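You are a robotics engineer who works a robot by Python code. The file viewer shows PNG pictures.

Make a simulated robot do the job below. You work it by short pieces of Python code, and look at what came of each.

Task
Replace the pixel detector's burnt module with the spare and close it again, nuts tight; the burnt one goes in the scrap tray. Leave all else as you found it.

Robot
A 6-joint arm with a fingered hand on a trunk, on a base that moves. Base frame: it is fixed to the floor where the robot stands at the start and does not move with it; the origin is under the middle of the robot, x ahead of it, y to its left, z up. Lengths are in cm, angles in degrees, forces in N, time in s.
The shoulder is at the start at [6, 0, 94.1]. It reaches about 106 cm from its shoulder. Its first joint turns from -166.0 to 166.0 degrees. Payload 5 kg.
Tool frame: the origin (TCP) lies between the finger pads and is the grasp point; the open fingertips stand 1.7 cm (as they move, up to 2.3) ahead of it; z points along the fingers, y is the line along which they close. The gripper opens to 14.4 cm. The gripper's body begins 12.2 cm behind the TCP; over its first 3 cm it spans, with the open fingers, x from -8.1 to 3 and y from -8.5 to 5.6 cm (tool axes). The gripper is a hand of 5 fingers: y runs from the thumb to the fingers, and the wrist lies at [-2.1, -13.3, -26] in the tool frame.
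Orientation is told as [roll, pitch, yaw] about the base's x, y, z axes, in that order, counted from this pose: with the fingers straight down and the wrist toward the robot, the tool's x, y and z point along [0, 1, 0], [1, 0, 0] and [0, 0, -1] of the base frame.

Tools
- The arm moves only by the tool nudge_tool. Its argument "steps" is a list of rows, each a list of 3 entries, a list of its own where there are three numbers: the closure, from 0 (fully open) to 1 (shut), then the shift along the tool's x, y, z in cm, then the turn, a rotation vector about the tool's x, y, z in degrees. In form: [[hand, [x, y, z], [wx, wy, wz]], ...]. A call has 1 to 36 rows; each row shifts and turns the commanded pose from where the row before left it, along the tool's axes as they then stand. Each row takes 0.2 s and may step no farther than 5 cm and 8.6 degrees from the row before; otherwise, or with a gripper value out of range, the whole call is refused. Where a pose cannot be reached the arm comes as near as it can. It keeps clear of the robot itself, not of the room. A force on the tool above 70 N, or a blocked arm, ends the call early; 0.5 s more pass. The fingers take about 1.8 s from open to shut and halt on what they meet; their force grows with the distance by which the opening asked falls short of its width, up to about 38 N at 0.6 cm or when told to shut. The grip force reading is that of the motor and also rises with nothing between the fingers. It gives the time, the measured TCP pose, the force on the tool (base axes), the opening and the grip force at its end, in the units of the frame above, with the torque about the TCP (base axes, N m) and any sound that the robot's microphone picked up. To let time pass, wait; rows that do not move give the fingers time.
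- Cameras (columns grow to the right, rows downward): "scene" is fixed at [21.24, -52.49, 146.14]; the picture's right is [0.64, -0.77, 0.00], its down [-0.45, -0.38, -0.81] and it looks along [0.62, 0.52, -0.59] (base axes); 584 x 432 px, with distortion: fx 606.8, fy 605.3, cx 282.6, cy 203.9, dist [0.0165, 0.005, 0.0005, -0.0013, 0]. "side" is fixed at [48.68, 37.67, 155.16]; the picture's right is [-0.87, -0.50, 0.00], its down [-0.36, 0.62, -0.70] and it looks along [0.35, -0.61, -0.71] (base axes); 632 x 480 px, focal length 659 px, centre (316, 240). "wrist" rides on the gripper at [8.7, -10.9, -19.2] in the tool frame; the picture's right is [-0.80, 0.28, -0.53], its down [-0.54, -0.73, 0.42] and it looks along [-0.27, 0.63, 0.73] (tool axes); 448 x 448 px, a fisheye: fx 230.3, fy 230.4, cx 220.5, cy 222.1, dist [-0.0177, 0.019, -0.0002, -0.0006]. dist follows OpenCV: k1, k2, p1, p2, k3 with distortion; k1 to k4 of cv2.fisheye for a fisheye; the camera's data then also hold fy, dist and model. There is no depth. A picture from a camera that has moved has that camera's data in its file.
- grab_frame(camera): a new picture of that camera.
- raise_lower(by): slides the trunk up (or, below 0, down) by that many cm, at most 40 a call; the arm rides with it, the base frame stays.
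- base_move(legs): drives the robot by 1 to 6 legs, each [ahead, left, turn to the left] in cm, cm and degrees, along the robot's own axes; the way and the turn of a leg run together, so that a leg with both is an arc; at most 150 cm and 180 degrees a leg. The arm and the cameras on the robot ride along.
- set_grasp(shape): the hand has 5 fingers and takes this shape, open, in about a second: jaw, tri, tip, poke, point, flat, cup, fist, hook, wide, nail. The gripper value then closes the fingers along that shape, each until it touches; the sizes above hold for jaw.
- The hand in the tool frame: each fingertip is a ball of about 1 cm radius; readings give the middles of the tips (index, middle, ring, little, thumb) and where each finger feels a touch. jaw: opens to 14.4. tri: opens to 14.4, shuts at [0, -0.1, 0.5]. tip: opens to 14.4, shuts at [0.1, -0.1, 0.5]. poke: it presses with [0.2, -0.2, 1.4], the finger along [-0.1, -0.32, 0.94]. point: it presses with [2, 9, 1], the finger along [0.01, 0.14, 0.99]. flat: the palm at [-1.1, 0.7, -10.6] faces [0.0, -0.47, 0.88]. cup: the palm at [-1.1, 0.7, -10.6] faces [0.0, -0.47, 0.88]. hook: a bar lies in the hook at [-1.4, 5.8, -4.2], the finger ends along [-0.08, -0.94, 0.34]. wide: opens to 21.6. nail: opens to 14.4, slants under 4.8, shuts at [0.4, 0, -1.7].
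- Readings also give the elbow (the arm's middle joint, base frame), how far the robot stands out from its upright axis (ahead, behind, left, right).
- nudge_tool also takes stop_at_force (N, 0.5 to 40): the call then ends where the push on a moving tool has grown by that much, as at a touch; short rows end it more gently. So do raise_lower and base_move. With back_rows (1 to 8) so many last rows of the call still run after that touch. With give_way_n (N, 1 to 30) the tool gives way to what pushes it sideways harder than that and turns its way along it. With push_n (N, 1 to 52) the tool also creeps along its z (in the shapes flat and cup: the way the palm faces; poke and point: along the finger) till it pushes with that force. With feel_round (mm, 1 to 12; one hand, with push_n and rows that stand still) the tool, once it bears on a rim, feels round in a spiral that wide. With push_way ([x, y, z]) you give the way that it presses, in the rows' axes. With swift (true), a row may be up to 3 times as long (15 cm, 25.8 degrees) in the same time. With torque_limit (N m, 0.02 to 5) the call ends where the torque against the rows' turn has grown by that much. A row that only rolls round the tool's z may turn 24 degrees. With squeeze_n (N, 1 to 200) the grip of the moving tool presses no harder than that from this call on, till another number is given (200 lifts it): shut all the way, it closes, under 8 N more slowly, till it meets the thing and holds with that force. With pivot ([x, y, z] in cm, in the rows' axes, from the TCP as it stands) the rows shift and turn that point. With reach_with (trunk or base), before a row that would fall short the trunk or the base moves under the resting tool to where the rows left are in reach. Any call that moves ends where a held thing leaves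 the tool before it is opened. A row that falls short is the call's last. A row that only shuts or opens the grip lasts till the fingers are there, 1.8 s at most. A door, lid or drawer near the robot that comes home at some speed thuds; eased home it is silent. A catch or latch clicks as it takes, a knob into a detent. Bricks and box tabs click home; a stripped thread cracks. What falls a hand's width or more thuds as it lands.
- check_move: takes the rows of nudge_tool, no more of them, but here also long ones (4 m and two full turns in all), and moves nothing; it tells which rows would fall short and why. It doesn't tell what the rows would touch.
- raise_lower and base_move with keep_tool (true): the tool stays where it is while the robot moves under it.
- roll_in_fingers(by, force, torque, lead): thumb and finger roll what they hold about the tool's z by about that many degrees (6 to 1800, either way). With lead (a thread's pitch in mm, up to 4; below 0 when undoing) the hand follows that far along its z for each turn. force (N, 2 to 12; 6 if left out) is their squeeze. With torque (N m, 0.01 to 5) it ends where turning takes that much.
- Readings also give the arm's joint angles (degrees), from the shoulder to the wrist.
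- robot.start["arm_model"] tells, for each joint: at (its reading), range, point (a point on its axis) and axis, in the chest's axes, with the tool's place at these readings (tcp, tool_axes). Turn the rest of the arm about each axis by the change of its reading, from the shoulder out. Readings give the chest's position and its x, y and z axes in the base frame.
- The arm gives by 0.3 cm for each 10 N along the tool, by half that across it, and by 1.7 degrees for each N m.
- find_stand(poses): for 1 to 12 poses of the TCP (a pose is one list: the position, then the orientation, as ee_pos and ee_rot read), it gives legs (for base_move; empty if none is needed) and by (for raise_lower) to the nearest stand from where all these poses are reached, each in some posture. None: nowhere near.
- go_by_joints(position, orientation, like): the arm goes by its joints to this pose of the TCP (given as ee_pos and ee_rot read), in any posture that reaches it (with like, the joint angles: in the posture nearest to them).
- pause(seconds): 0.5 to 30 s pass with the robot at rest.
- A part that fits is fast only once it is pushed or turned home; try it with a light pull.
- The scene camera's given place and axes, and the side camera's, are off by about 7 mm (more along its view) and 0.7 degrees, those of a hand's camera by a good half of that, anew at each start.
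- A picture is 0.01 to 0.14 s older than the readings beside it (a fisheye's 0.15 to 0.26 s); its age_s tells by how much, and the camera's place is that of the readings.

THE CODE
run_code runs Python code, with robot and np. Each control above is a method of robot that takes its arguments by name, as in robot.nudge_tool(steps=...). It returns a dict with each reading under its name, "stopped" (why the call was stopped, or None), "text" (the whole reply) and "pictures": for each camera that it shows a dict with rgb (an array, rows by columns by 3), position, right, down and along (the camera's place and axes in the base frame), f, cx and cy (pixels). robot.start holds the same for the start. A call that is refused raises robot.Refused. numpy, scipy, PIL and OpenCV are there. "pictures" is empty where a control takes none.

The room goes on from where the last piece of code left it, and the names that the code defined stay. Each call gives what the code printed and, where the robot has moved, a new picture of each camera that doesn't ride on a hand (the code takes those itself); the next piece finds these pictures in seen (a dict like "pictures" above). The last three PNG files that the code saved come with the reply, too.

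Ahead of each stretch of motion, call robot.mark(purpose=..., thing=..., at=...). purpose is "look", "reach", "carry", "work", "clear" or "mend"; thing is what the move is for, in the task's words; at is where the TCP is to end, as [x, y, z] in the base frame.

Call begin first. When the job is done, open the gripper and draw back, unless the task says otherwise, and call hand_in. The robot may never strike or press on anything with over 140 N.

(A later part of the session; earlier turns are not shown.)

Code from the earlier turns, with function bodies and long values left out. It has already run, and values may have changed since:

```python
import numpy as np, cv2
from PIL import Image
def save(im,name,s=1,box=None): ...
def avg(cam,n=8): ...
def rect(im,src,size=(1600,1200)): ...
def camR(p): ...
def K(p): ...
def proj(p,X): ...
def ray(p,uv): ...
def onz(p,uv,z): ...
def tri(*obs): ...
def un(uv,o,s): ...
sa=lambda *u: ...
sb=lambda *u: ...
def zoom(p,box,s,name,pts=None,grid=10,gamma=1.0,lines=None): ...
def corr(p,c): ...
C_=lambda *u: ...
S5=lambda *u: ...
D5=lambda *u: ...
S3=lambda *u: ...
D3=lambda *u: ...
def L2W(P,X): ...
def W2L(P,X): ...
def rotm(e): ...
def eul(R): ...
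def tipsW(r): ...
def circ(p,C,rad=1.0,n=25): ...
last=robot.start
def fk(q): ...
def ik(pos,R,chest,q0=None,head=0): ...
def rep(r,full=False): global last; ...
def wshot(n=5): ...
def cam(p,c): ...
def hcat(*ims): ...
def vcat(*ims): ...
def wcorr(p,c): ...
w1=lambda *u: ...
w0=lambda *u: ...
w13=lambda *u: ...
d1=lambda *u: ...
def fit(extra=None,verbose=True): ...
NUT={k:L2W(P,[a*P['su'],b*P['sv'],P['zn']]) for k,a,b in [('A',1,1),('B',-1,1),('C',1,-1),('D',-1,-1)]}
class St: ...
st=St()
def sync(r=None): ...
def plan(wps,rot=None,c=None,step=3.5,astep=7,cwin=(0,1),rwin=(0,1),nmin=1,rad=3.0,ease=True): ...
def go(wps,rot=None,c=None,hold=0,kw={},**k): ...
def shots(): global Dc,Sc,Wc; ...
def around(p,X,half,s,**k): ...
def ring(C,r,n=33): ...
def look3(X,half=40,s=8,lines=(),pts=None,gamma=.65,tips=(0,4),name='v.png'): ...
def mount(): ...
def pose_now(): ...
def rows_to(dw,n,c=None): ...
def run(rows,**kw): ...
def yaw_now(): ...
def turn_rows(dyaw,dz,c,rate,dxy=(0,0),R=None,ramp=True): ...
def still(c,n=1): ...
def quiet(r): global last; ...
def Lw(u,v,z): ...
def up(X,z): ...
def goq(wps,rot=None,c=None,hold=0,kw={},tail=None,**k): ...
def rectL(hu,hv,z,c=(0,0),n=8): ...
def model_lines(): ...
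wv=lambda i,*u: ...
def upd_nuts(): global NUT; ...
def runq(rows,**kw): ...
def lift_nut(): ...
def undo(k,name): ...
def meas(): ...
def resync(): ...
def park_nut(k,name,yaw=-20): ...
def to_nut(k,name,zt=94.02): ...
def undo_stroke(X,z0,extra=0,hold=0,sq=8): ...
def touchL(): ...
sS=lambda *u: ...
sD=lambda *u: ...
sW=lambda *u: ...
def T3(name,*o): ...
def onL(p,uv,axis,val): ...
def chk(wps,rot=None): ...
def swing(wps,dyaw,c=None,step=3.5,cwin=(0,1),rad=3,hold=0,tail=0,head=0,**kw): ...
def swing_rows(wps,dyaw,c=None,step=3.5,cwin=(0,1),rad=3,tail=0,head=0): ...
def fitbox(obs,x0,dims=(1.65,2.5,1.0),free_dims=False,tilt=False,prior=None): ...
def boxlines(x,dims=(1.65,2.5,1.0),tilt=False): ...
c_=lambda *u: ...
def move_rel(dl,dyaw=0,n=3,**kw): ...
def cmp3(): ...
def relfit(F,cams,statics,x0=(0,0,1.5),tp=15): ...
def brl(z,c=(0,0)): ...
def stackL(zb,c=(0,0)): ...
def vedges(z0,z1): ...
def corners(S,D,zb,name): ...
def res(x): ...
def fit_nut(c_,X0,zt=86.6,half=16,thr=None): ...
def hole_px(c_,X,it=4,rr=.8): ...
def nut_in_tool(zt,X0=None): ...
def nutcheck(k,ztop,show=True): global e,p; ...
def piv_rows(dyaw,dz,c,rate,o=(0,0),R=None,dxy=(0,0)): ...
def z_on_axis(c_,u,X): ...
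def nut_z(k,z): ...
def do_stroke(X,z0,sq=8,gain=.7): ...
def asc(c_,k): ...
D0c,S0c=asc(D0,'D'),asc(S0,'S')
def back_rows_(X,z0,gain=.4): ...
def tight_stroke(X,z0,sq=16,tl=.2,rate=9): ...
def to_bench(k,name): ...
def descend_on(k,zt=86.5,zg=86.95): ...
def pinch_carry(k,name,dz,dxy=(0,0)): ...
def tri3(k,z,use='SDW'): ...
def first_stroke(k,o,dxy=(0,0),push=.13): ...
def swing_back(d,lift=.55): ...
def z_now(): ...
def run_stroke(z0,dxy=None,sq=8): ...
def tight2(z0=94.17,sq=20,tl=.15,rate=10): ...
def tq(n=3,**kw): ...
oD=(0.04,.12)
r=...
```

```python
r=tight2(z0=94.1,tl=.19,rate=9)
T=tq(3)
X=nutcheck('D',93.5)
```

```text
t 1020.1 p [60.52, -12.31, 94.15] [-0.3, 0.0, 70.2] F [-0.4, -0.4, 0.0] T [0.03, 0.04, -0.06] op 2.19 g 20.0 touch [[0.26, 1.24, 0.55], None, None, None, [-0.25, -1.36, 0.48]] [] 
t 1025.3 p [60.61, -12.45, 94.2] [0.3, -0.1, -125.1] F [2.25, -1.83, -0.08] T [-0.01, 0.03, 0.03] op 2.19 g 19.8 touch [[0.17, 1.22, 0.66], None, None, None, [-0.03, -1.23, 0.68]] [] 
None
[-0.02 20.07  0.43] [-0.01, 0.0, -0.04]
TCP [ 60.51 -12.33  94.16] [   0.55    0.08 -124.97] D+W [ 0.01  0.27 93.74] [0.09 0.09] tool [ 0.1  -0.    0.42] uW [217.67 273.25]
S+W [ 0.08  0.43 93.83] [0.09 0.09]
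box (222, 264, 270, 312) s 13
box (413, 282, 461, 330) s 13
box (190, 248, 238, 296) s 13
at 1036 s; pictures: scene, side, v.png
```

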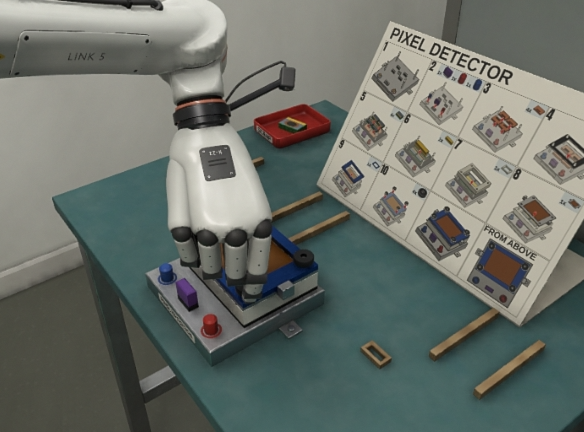

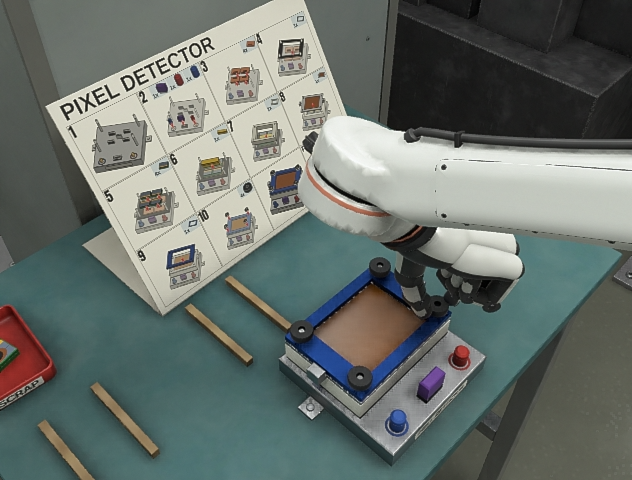

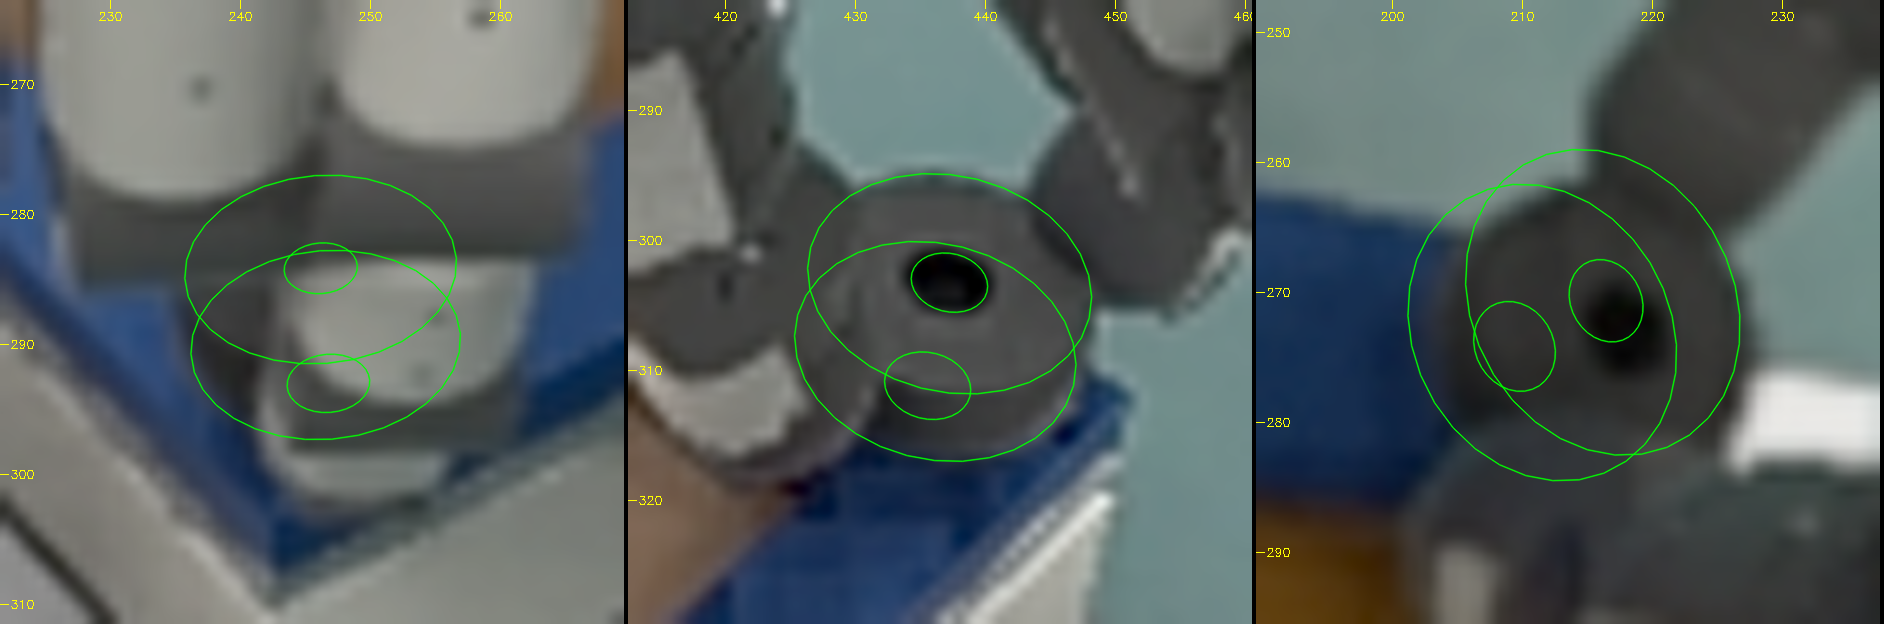

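```python
r=tight2(z0=93.98,tl=.19,rate=7)
T=tq(3)
X=nutcheck('D',93.5)
```

```text
t 1046.6 p [60.59, -12.54, 94.01] [-0.3, 0.0, 69.9] F [0.5, -0.6, 2.3] T [0.03, 0.04, 0.02] op 1.03 g 19.7 touch [[0.14, 1.25, 0.59], None, None, None, [-0.2, -1.14, 0.38]] [] 
t 1047.6 p [60.53, -12.57, 94.03] [-0.5, -0.3, 69.6] F [0.3, 0.8, -0.1] T [0.06, -0.03, 0.04] op 1.03 g 20.2 touch [[0.11, 1.31, 0.56], None, None, None, [-0.09, -1.18, 0.38]] [] stopped in row 2: the force on the tool changed by as much as was aske
stopped in row 2: the force on the tool changed by as much as was asked; the commanded pose now lies on the row's line, as far along as the tool got
[ 0.02 20.23  2.6 ] [0.0, -0.01, 0.07]
TCP [ 60.68 -12.68  93.96] [-0.19 -0.26 69.55] D+W [-0.07  0.1  94.  ] [0.1 0.1] tool [ 0.19  0.06 -0.04] uW [220.85 270.8 ]
S+W [-1.21 -0.51 95.6 ] [0.19 0.19]
box (222, 264, 270, 312) s 13
box (413, 282, 461, 330) s 13
box (191, 250, 239, 298) s 13
at 1049 s; pictures: scene, side, v.png
```

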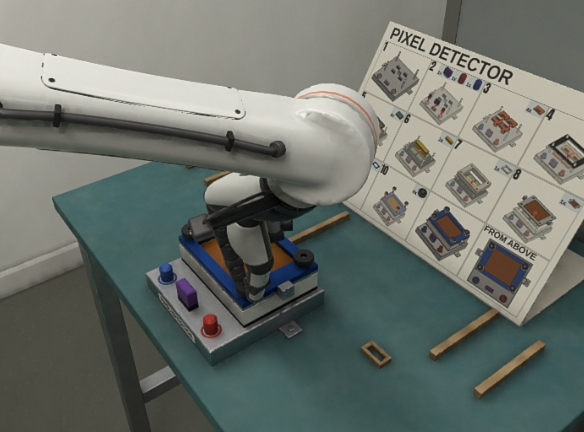

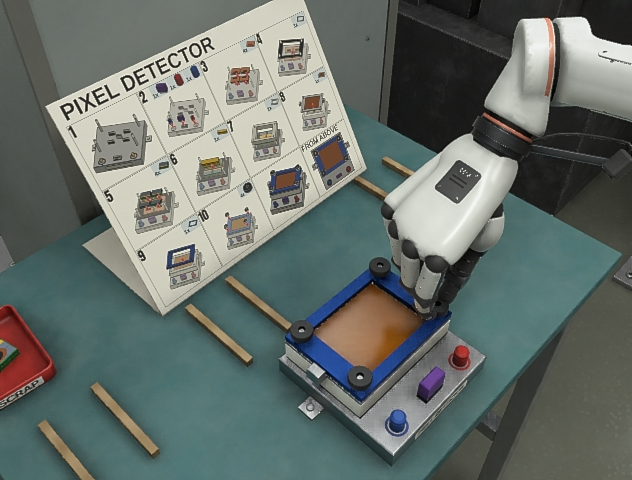

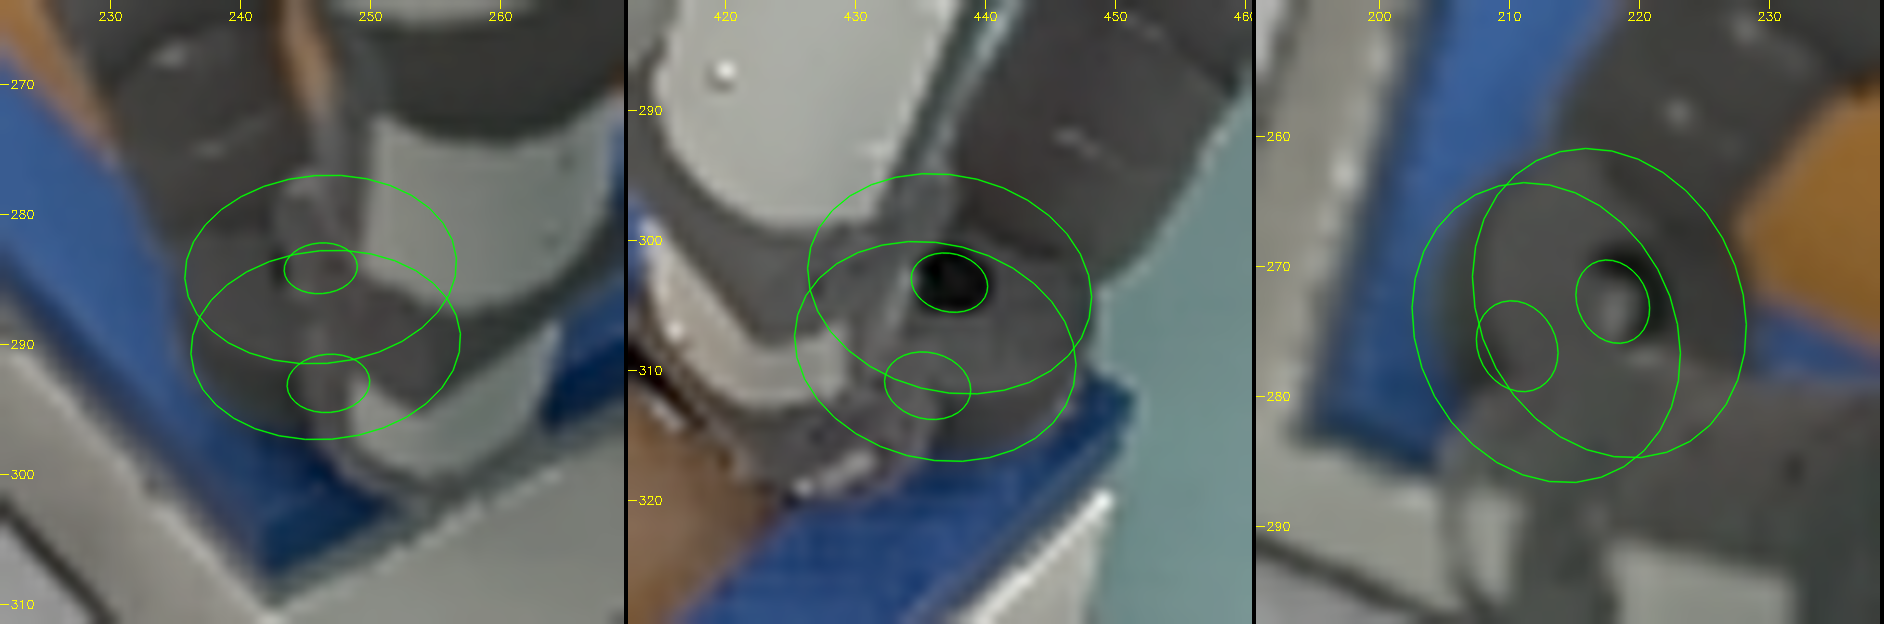

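```python
print(last['text'])
runq(still(.73),squeeze_n=8)
print(last['fingertips'])
print(nut_in_tool(93.55,up(NUT['D'],93.55)))
X=nutcheck('D',93.5)
```

```text
clock: 1048.5
ee_pos: [60.54, -12.57, 94.03]
ee_rot: [-0.4, -0.2, 69.6]
force: [0.4, 0.7, 1.1]
mean force: [0.0, 0.3, 1.26]
torque: [0.06, 0.03, 0.07]
opening: 1.03
grip_force: 20.5
shape: tip
fingertips: [[0.16, 1.71, 0.59], [-1.2, -0.28, -8.31], [-3.6, -0.66, -9.28], [-5.12, -0.79, -9.96], [-0.21, -1.74, 0.39]]
touch: [[0.05, 1.34, 0.54], -, -, -, [-0.1, -1.24, 0.36]]
joint angles: [35.1, 1.2, 0.0, 107.3, 5.2, 100.6, -144.0]
elbow: [24.9, -2.51, 129.17]
joints allow a turn about the tool's z of: [80.0, -30.0]
trunk travel left (down, up): [-35.0, 24.0]
robot x, y, heading: [15.19, 0.04, -0.1]
stands out: [54.9, 31.9, 31.9, 32.4]
chest position: [15.18, -0.1, 94.07]
chest axes: [[1.0, -0.0015, -0.0005], [0.0015, 1.0, 0.0001], [0.0005, -0.0001, 1.0]]
t 1050.7 p [60.5, -12.58, 94.07] [-0.2, -0.2, 69.6] F [0.3, 0.1, 1.01] T [0.0, 0.02, -0.01] op 3.8 g 0.1 touch None [] 
[[0.12, 2.98, 0.58], [-1.24, -0.63, -6.71], [-3.55, -1.01, -7.97], [-5.06, -1.16, -8.76], [0.01, -3.15, 0.41]]
(array([ 60.97, -12.55,  93.55]), array([-0.26,  0.25,  0.44]), array([221.4 , 272.17]), array([ 60.64, -12.69,  93.99]), array([-0.15, -0.18, 69.5 ]))
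TCP [ 60.64 -12.69  93.99] [-0.15 -0.18 69.5 ] D+W [ 0.1   0.07 93.73] [0.15 0.15] tool [-0.01  0.11  0.26] uW [221.42 272.18]
S+W [ 0.09  0.01 93.84] [0.09 0.09]
box (222, 264, 270, 312) s 13
box (413, 282, 461, 330) s 13
box (191, 250, 239, 298) s 13
at 1051 s; pictures: scene, side, v.png
```

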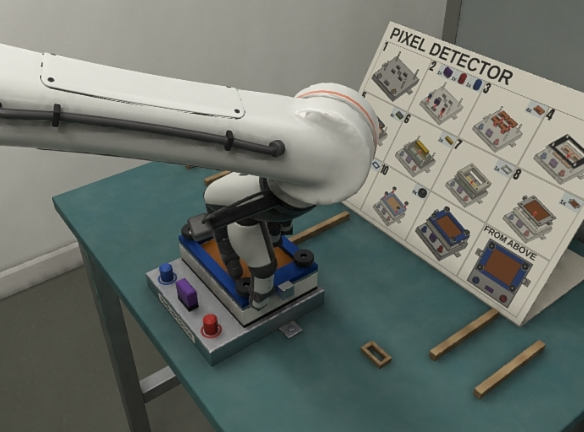

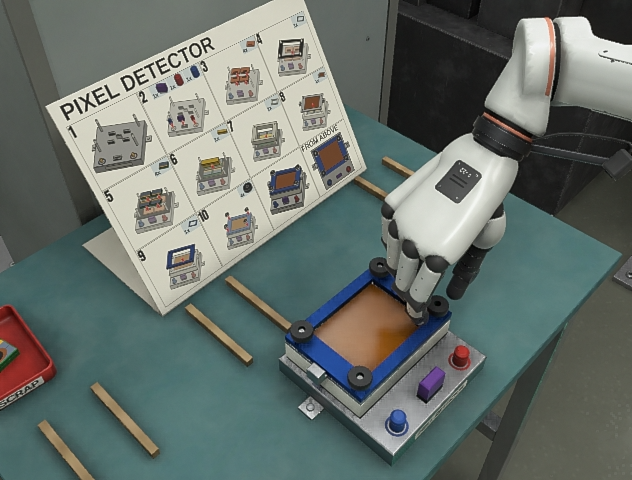

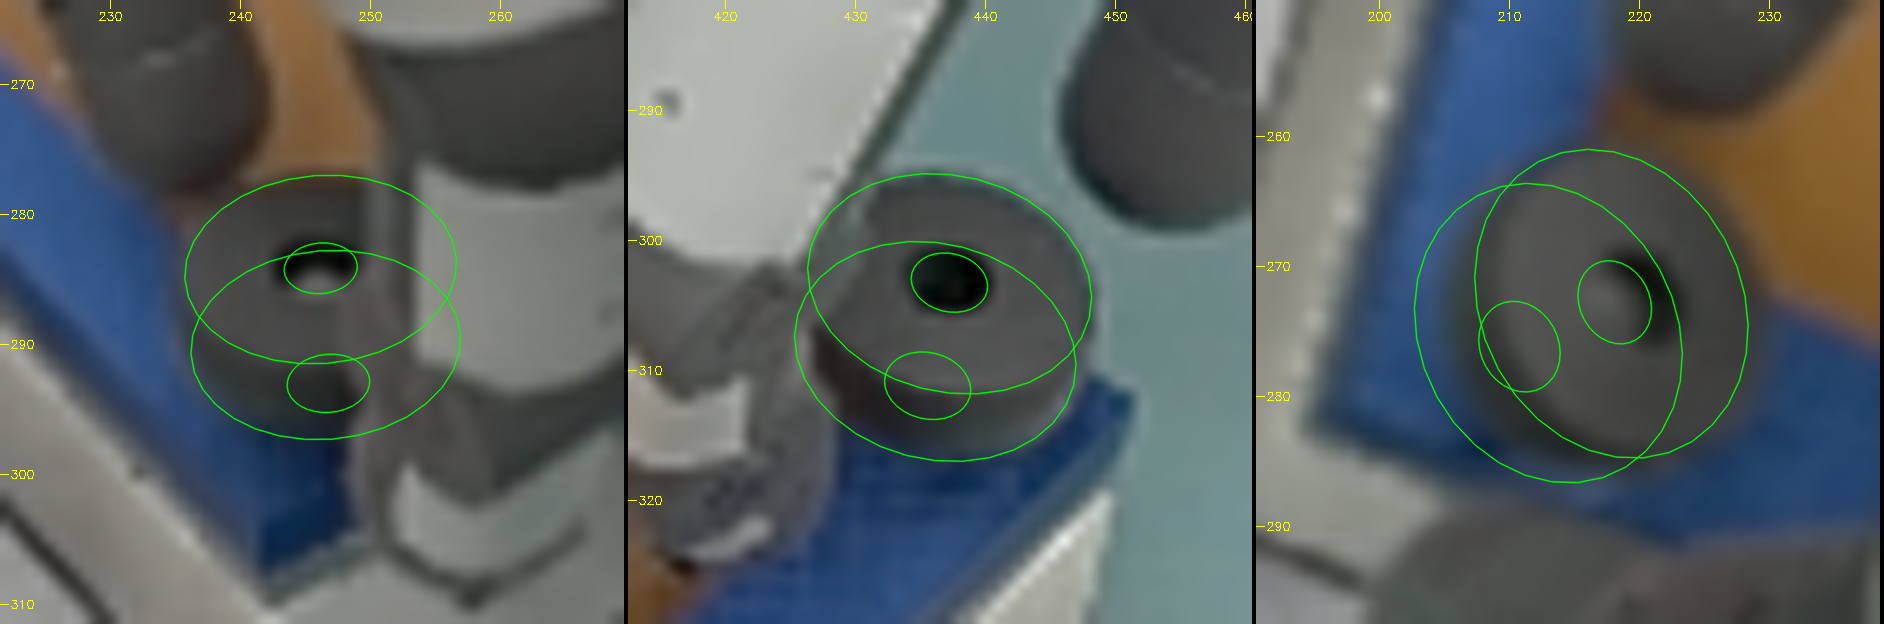

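```python
robot.mark(purpose='mend',thing='the near-right nut (regrip)',at=[60.6,-12.55,94.12])
st.R=rotm([0,0,69.6])
runq(rows_to([.03,.05,.11],1)+still(1),squeeze_n=8)
runq(still(1,2),squeeze_n=20);print(last['fingertips'],meas())
```

```text
t 1052.4 p [60.55, -12.4, 94.06] [-0.2, -0.2, 69.6] F [1.2, 2.8, 0.2] T [0.02, 0.02, -0.01] op 2.15 g 7.8 touch [[-0.04, 1.21, 0.61], None, None, None, [0.16, -1.37, 0.57]] [] 
t 1053.2 p [60.66, -12.37, 94.21] [-0.4, -0.1, 69.5] F [1.36, 1.9, 0.37] T [-0.05, 0.02, 0.01] op 1.82 g 20.4 touch [[0.04, 1.3, 0.72], None, None, None, [0.08, -1.39, 0.69]] [] 
[[0.13, 1.84, 0.58], [-1.28, -0.34, -8.27], [-3.64, -0.63, -9.29], [-5.17, -0.69, -9.99], [0.0, -2.08, 0.44]] (array([ 60.75, -12.47,  94.2 ]), array([-0.2 , -0.01, 69.49]))
at 1053 s; pictures: scene, side
```

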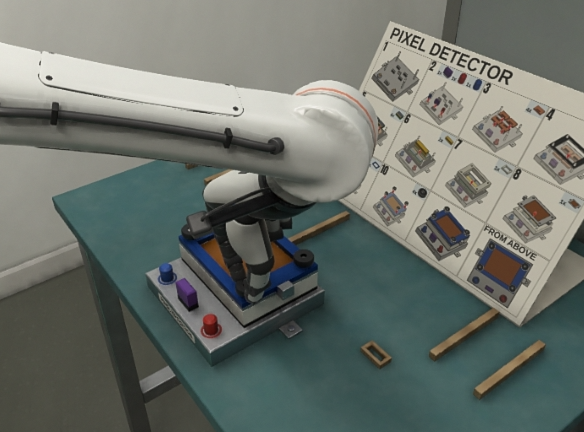

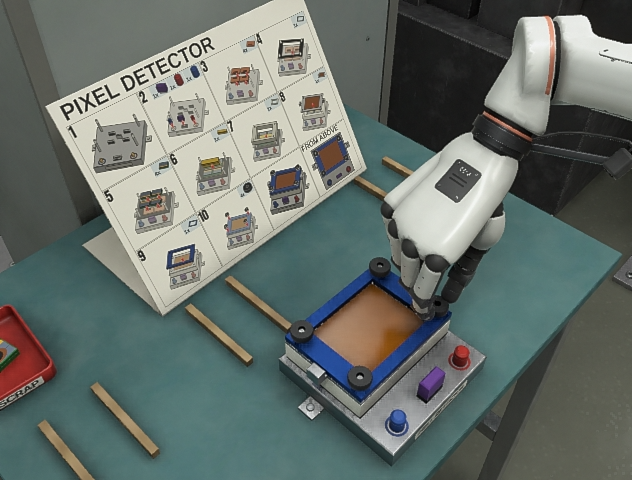

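```python
robot.mark(purpose='work',thing='the near-right nut',at=[60.6,-12.5,94.1])
a,R=turn_rows(-28,-.1,1,7,ramp=False)
b,R=turn_rows(-165,-.04,1,7,R=R,ramp=False)
r=runq(a+b+still(1,2),torque_limit=.19,stop_at_force=16);print(r['stopped'])
if r['stopped']: st.R=rotm([0,0,r['ee_rot'][2]])
T=tq(3)
X=nutcheck('D',93.5)
```

```text
t 1057.4 p [60.89, -12.45, 94.43] [0.8, -0.8, -47.0] F [1.9, -1.4, 2.2] T [-0.01, 0.0, 0.21] op 1.73 g 11.8 touch [[-0.11, 1.23, 0.96], None, None, None, [-0.24, -1.48, 0.83]] [] stopped in row 18: the torque grew by the amount asked; the commanded 
stopped in row 18: the torque grew by the amount asked; the commanded pose is now the measured one
[0.06 4.97 1.4 ] [0.08, 0.05, 0.06]
TCP [ 60.75 -12.4   94.42] [  1.2   -0.65 -47.4 ] D+W [-0.08  0.8  94.58] [0.18 0.18] tool [ 0.2  -0.55 -0.16] uW [220.56 275.32]
S+W [-0.11 -0.04 93.69] [0.01 0.01]
box (222, 264, 270, 312) s 13
box (413, 282, 461, 330) s 13
box (192, 252, 240, 300) s 13
at 1059 s; pictures: scene, side, v.png
```

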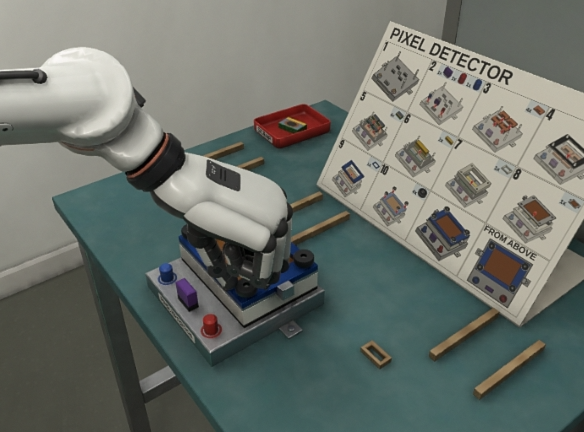

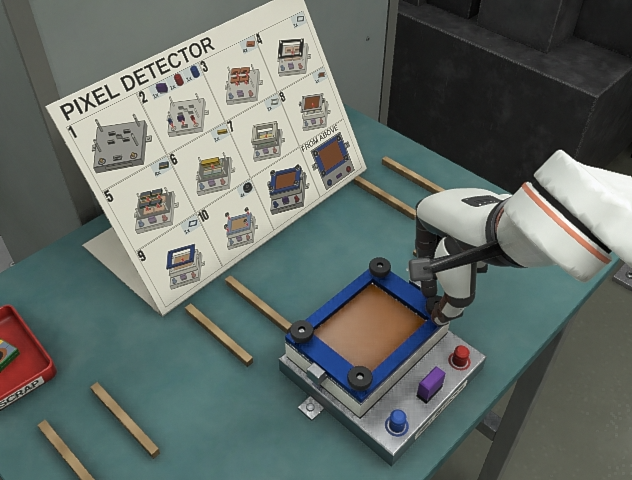

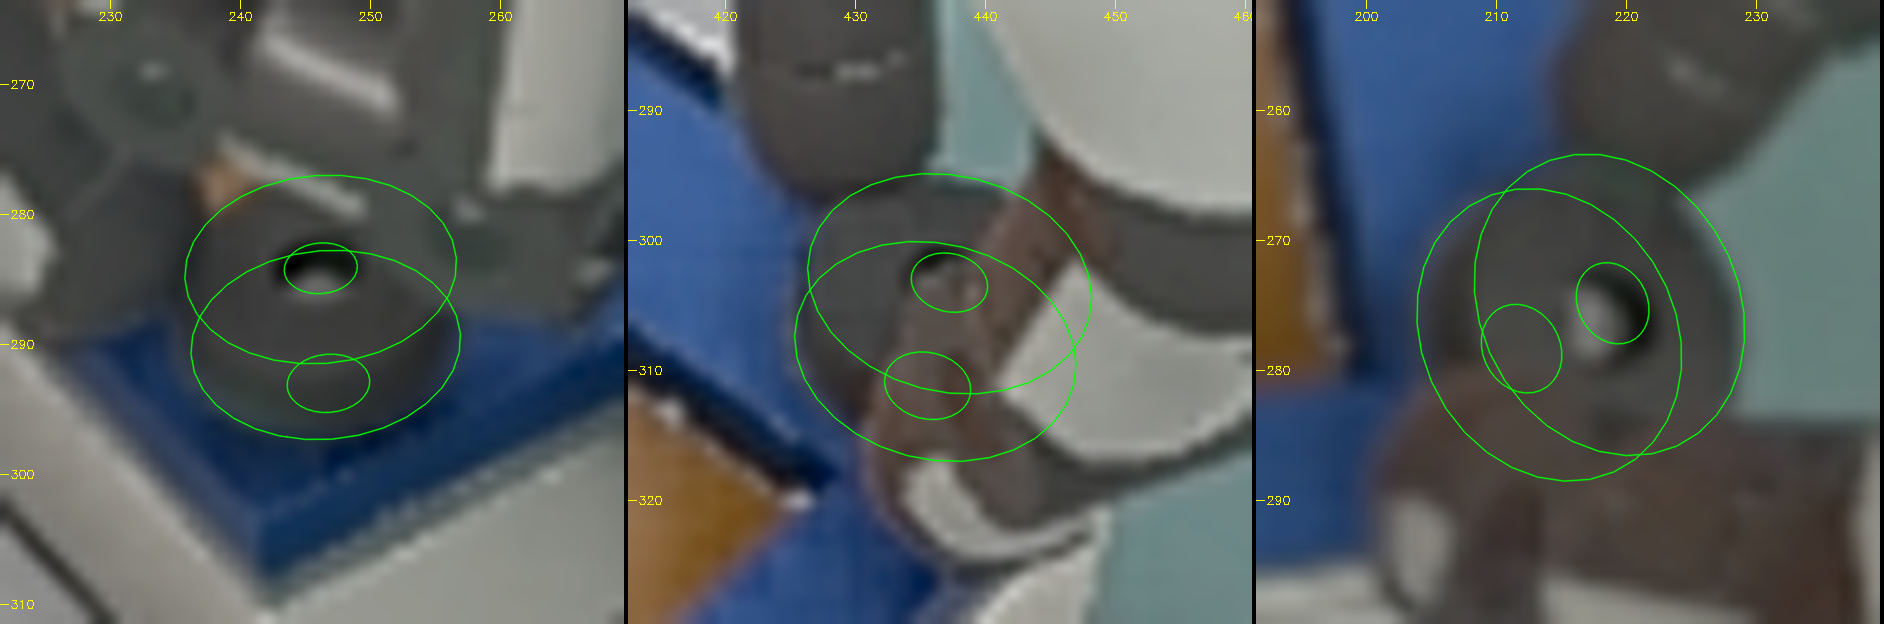

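```python
robot.mark(purpose='clear',thing='the near-right nut',at=[60.75,-12.45,96.8])
runq(still(.72),squeeze_n=8)
resync()
robot.mark(purpose='reach',thing='the near-left nut (check after the other three)',at=[63.95,1.18,94.1])
XBc=np.array([63.97,1.15,0])
goq([up(st.p,97),up(XBc,97),up(XBc,94.9)],rot=[0,0,-105],rwin=(.15,.85),step=2.8,astep=8.3,rad=2,hold=1)
print(nut_in_tool(93.6,up(NUT['B'],93.55)))
X=nutcheck('B',93.5)
Image.fromarray(hcat(*[around(c_,up(NUT['D'],93),16,14,gamma=.65,lines=[ring(up(NUT['D'],93.5),1.3),ring(up(NUT['D'],93.5),.35)]) for c_ in (S0c,Sc,D0c,Dc)])).save('w.png')
```

```text
t 1060.3 p [60.7, -12.45, 94.33] [0.9, -0.6, -47.6] F [1.41, 0.33, 0.44] T [-0.02, -0.01, -0.02] op 4.36 g 0.0 touch None [] 
t 1063.9 p [64.18, 1.21, 94.9] [0.1, -0.4, -105.1] F [0.0, 0.6, -0.6] T [0.0, 0.01, 0.01] op 4.34 g 0.1 touch None [] 
(array([63.93,  1.21, 93.6 ]), array([-0.06,  0.21,  1.17]), array([216.25, 273.27]), array([64.04,  1.4 , 94.76]), array([   0.37,   -0.4 , -105.11]))
TCP [64.04  1.4  94.76] [   0.37   -0.4  -105.11] D+W [-0.02  0.2  93.9 ] [0.14 0.14] tool [0.05 0.2  0.86] uW [216.26 273.27]
S+W [-0.08  0.12 93.53] [0.11 0.11]
box (167, 208, 215, 256) s 13
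box (335, 355, 383, 403) s 13
box (188, 249, 236, 297) s 13
box (230, 271, 262, 303) s 14
box (230, 271, 262, 303) s 14
box (421, 290, 453, 322) s 14
box (421, 290, 453, 322) s 14
at 1064 s; pictures: scene, side, v.png, w.png
```

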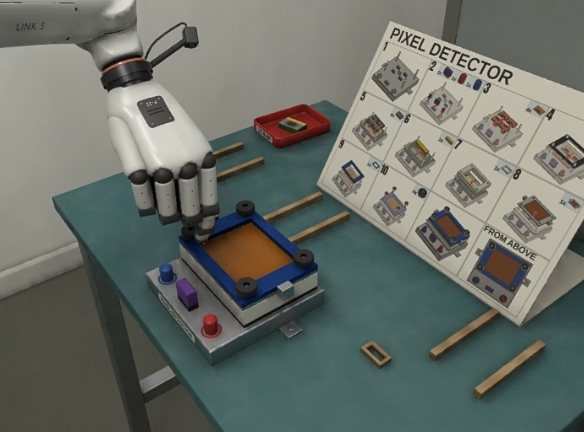

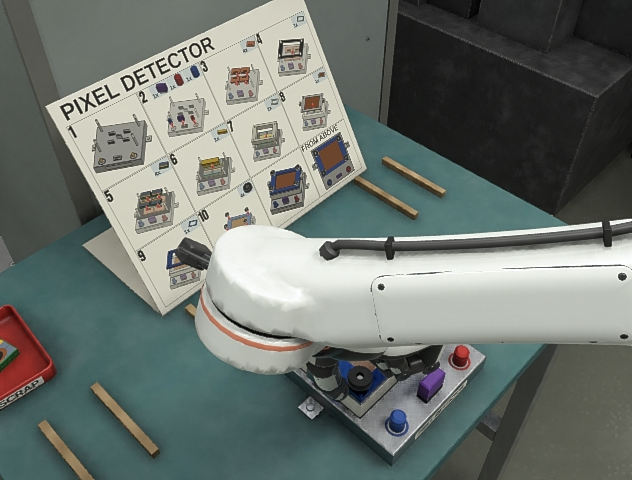

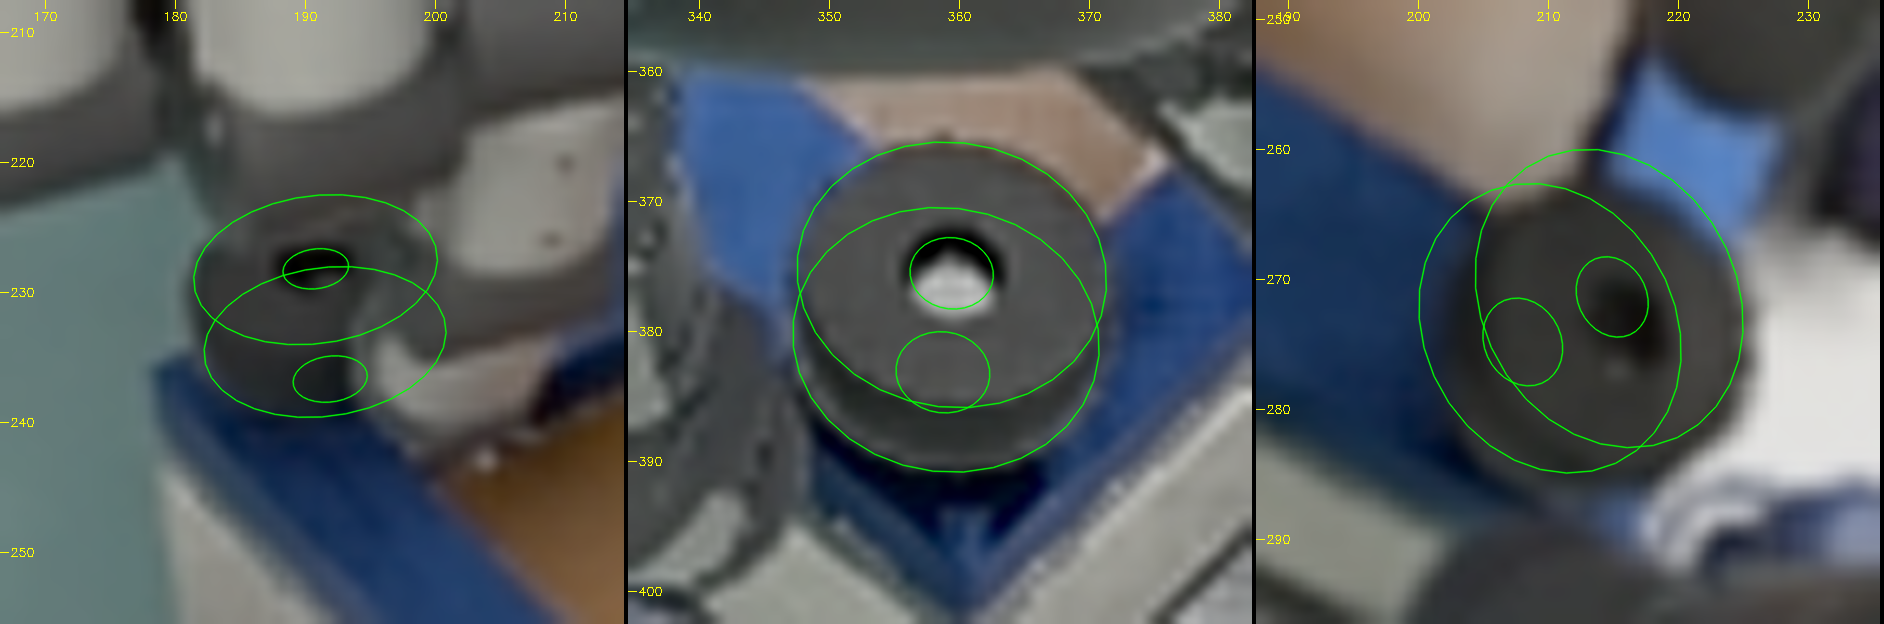

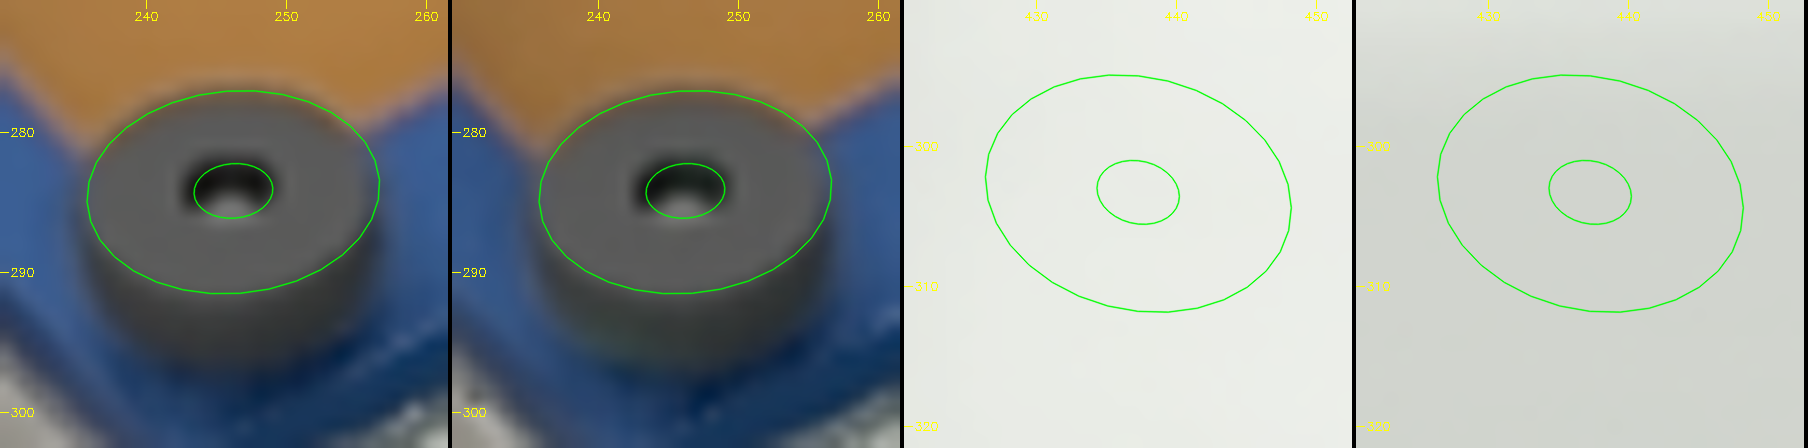

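```python
r=runq(rows_to([-.08,-.12,-.4],2)+rows_to([0,0,-.36],3),stop_at_force=4)
print(nut_in_tool(93.6,up(NUT['B'],93.55)))
runq(still(1),squeeze_n=8);runq(still(1,2),squeeze_n=20)
robot.mark(purpose='work',thing='the near-left nut',at=[float(v) for v in up(XBc,94.08)])
if last['opening']>1.6 and last['touch'][0][2]<.75:
    b,R=turn_rows(-24,-.03,1,2,ramp=False)
    r=runq(b+still(1,2),torque_limit=.2,stop_at_force=15);print(r['stopped'])
    if r['stopped']: st.R=rotm([0,0,r['ee_rot'][2]])
    T=tq(3)
```

```text
t 1065.3 p [64.04, 1.13, 94.1] [0.1, -0.4, -105.0] F [-0.1, -0.7, -0.2] T [0.02, -0.01, -0.01] op 4.34 g 0.1 touch None [] 
(array([64.01,  1.14, 93.6 ]), array([0.09, 0.02, 0.55]), array([217.64, 272.65]), array([63.92,  1.19, 94.14]), array([   0.39,   -0.36, -105.05]))
t 1066.8 p [63.98, 0.98, 94.21] [0.1, -0.4, -105.1] F [-0.2, -0.38, 0.42] T [0.02, -0.02, 0.02] op 2.06 g 8.0 touch [[-0.05, 1.18, 0.58], None, None, None, [0.2, -1.41, 0.61]] [] 
t 1067.7 p [64.0, 0.98, 94.23] [0.1, -0.4, -105.0] F [-0.62, -2.76, 0.37] T [0.0, -0.01, 0.07] op 1.84 g 19.9 touch [[0.02, 1.15, 0.6], None, None, None, [0.09, -1.36, 0.64]] [] 
t 1072.0 p [64.01, 0.94, 94.24] [-0.1, 0.1, -128.8] F [-2.02, 1.76, 1.98] T [0.03, -0.04, 0.25] op 1.85 g 19.6 touch [[-0.18, 1.24, 0.61], None, None, None, [0.12, -1.48, 0.56]] [] 
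None
[ 0.24 19.97  1.73] [0.28, 0.23, 0.22]
at 1073 s; pictures: scene, side
```

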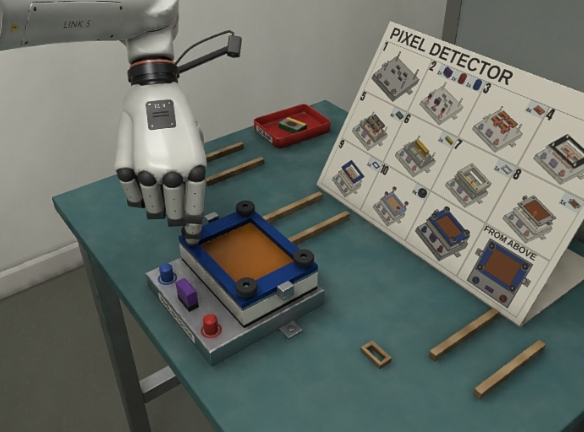

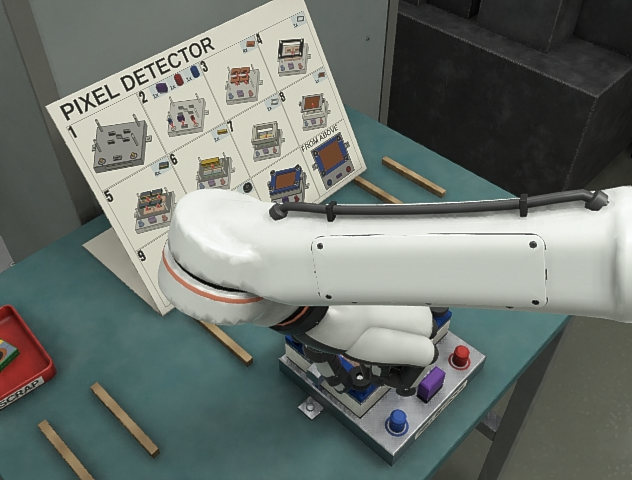

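```python
Xe=np.array([60.,16.,110.])
robot.mark(purpose='clear',thing='the closed pixel detector',at=[float(v) for v in Xe])
runq(still(.71),squeeze_n=200)
resync()
rows,_=plan([up(st.p,101),Xe],[0,0,-90],0.0,step=3.2,astep=7,cwin=(.35,1),rwin=(.25,1),rad=4)
print(robot.check_move(steps=rows)['text'][:200])
runq(rows+still(0,1))
shots()
Image.fromarray(np.vstack([hcat(zoom(S0c,(40,90,584,432),2,None,gamma=.8,grid=0)),hcat(zoom(Sc,(40,90,584,432),2,None,gamma=.8,grid=0))])).save('v.png')
Image.fromarray(hcat(zoom(S0c,(135,185,335,375),4,None,gamma=.75,grid=0),zoom(Sc,(135,185,335,375),4,None,gamma=.75,grid=0))).save('w.png')
Image.fromarray(zoom(Wc,(0,0,448,448),2,None,gamma=.75,grid=0)).save('x.png')
```

```text
t 1074.4 p [64.09, 0.94, 94.16] [0.0, -0.1, -129.1] F [-0.88, 0.56, 0.66] T [0.03, 0.0, 0.01] op 4.33 g 0.0 touch None [] 
every row is in reach
fingertips at the last pose, as now bent (base frame): [[60.1, 12.8, 109.3], [58.9, 16.5, 117.0], [56.6, 16.9, 117.9], [54.9, 17.0, 118.9], [60.1, 19.2, 109.5]]
t 1077.1 p [60.09, 15.91, 110.14] [-0.4, -0.4, -90.0] F [-0.4, -0.3, 0.3] T [0.03, -0.02, -0.02] op 13.22 g 0.0 touch None []
at 1084 s; pictures: scene, side, v.png, w.png, x.png
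```

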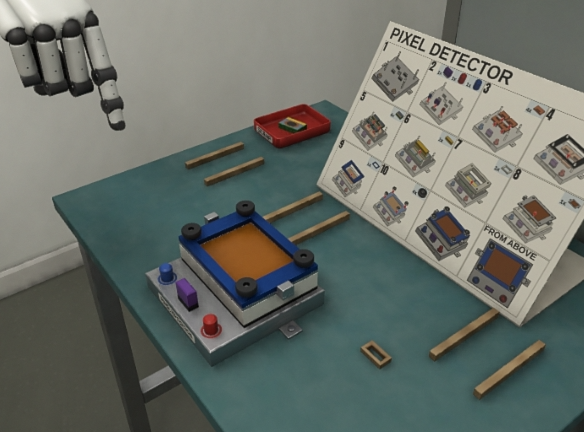

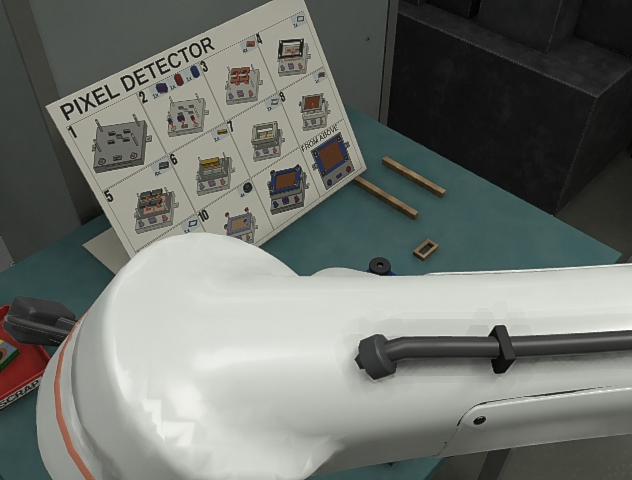

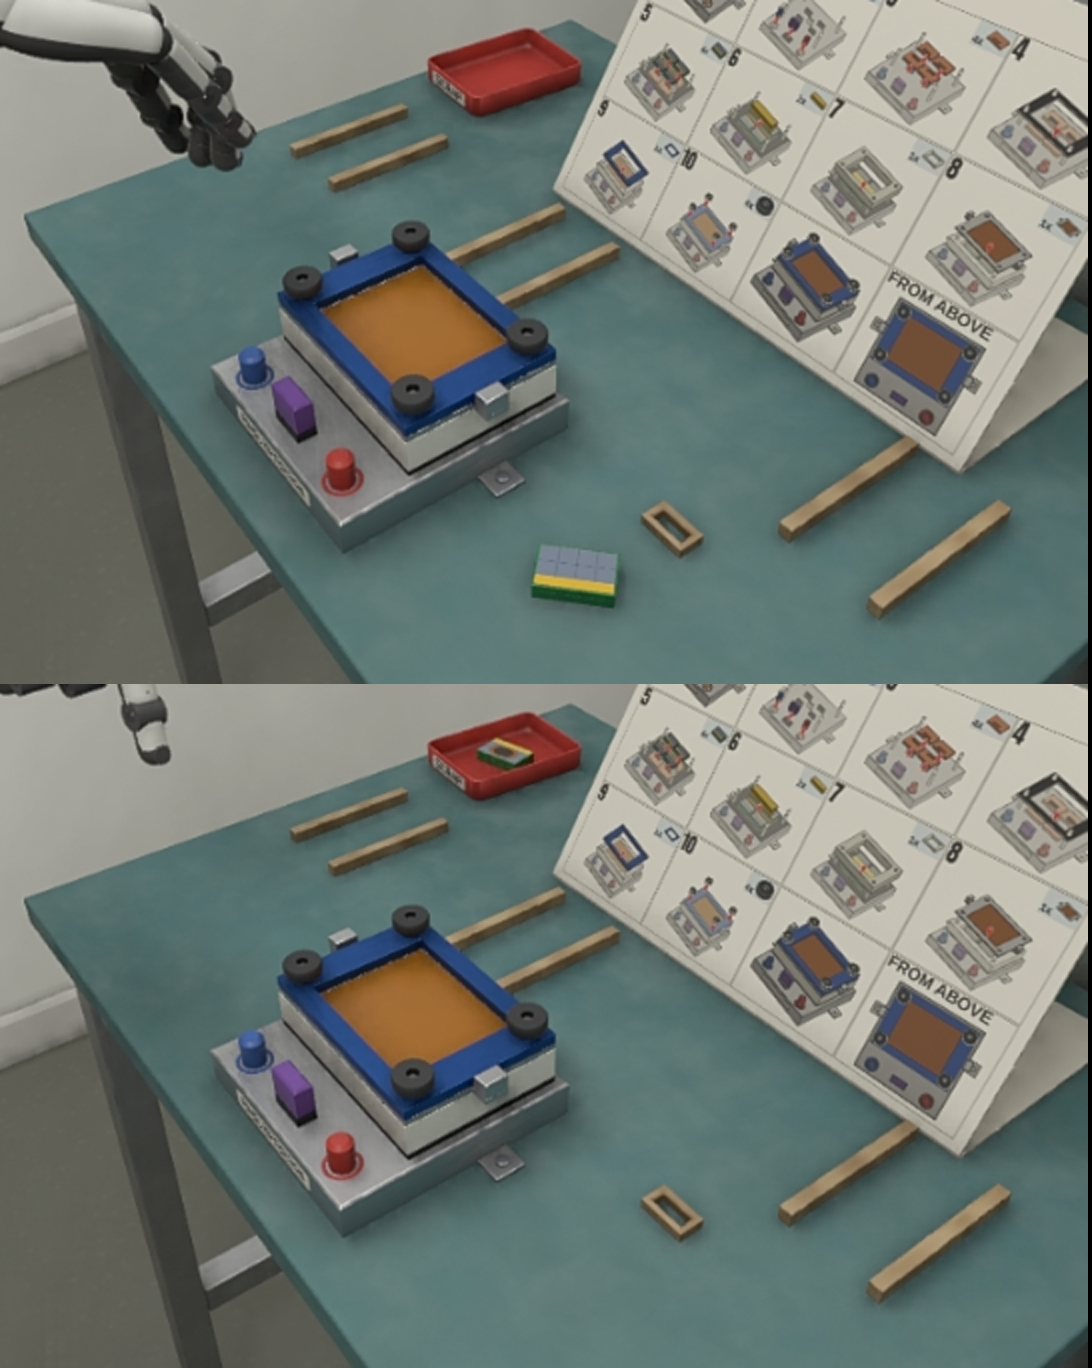

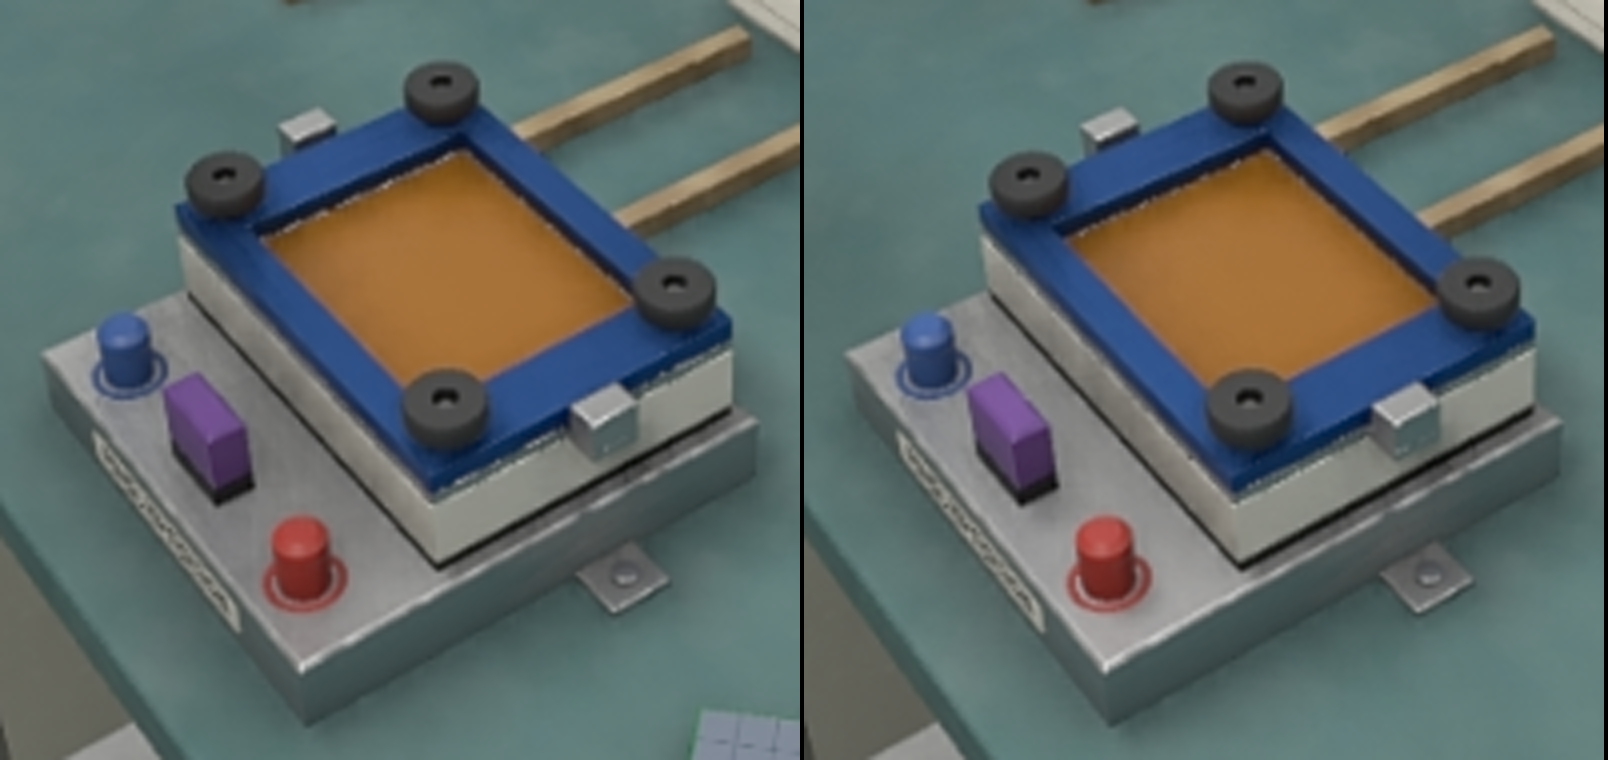

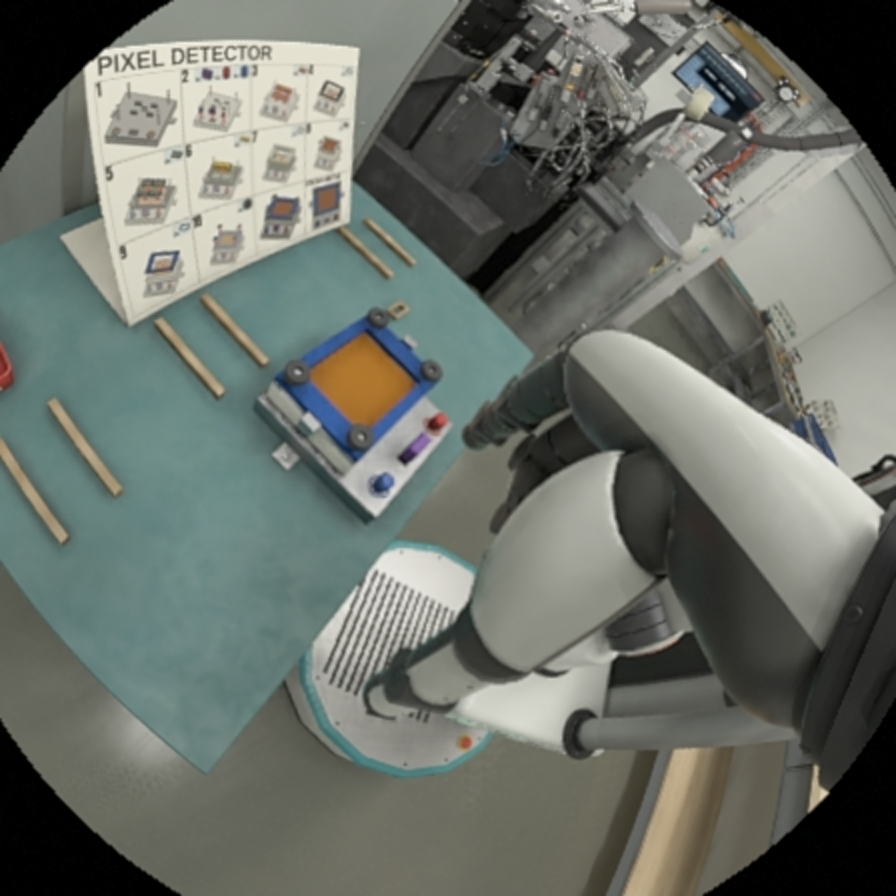

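Request:
hand_in()

```text
Handed in.
```

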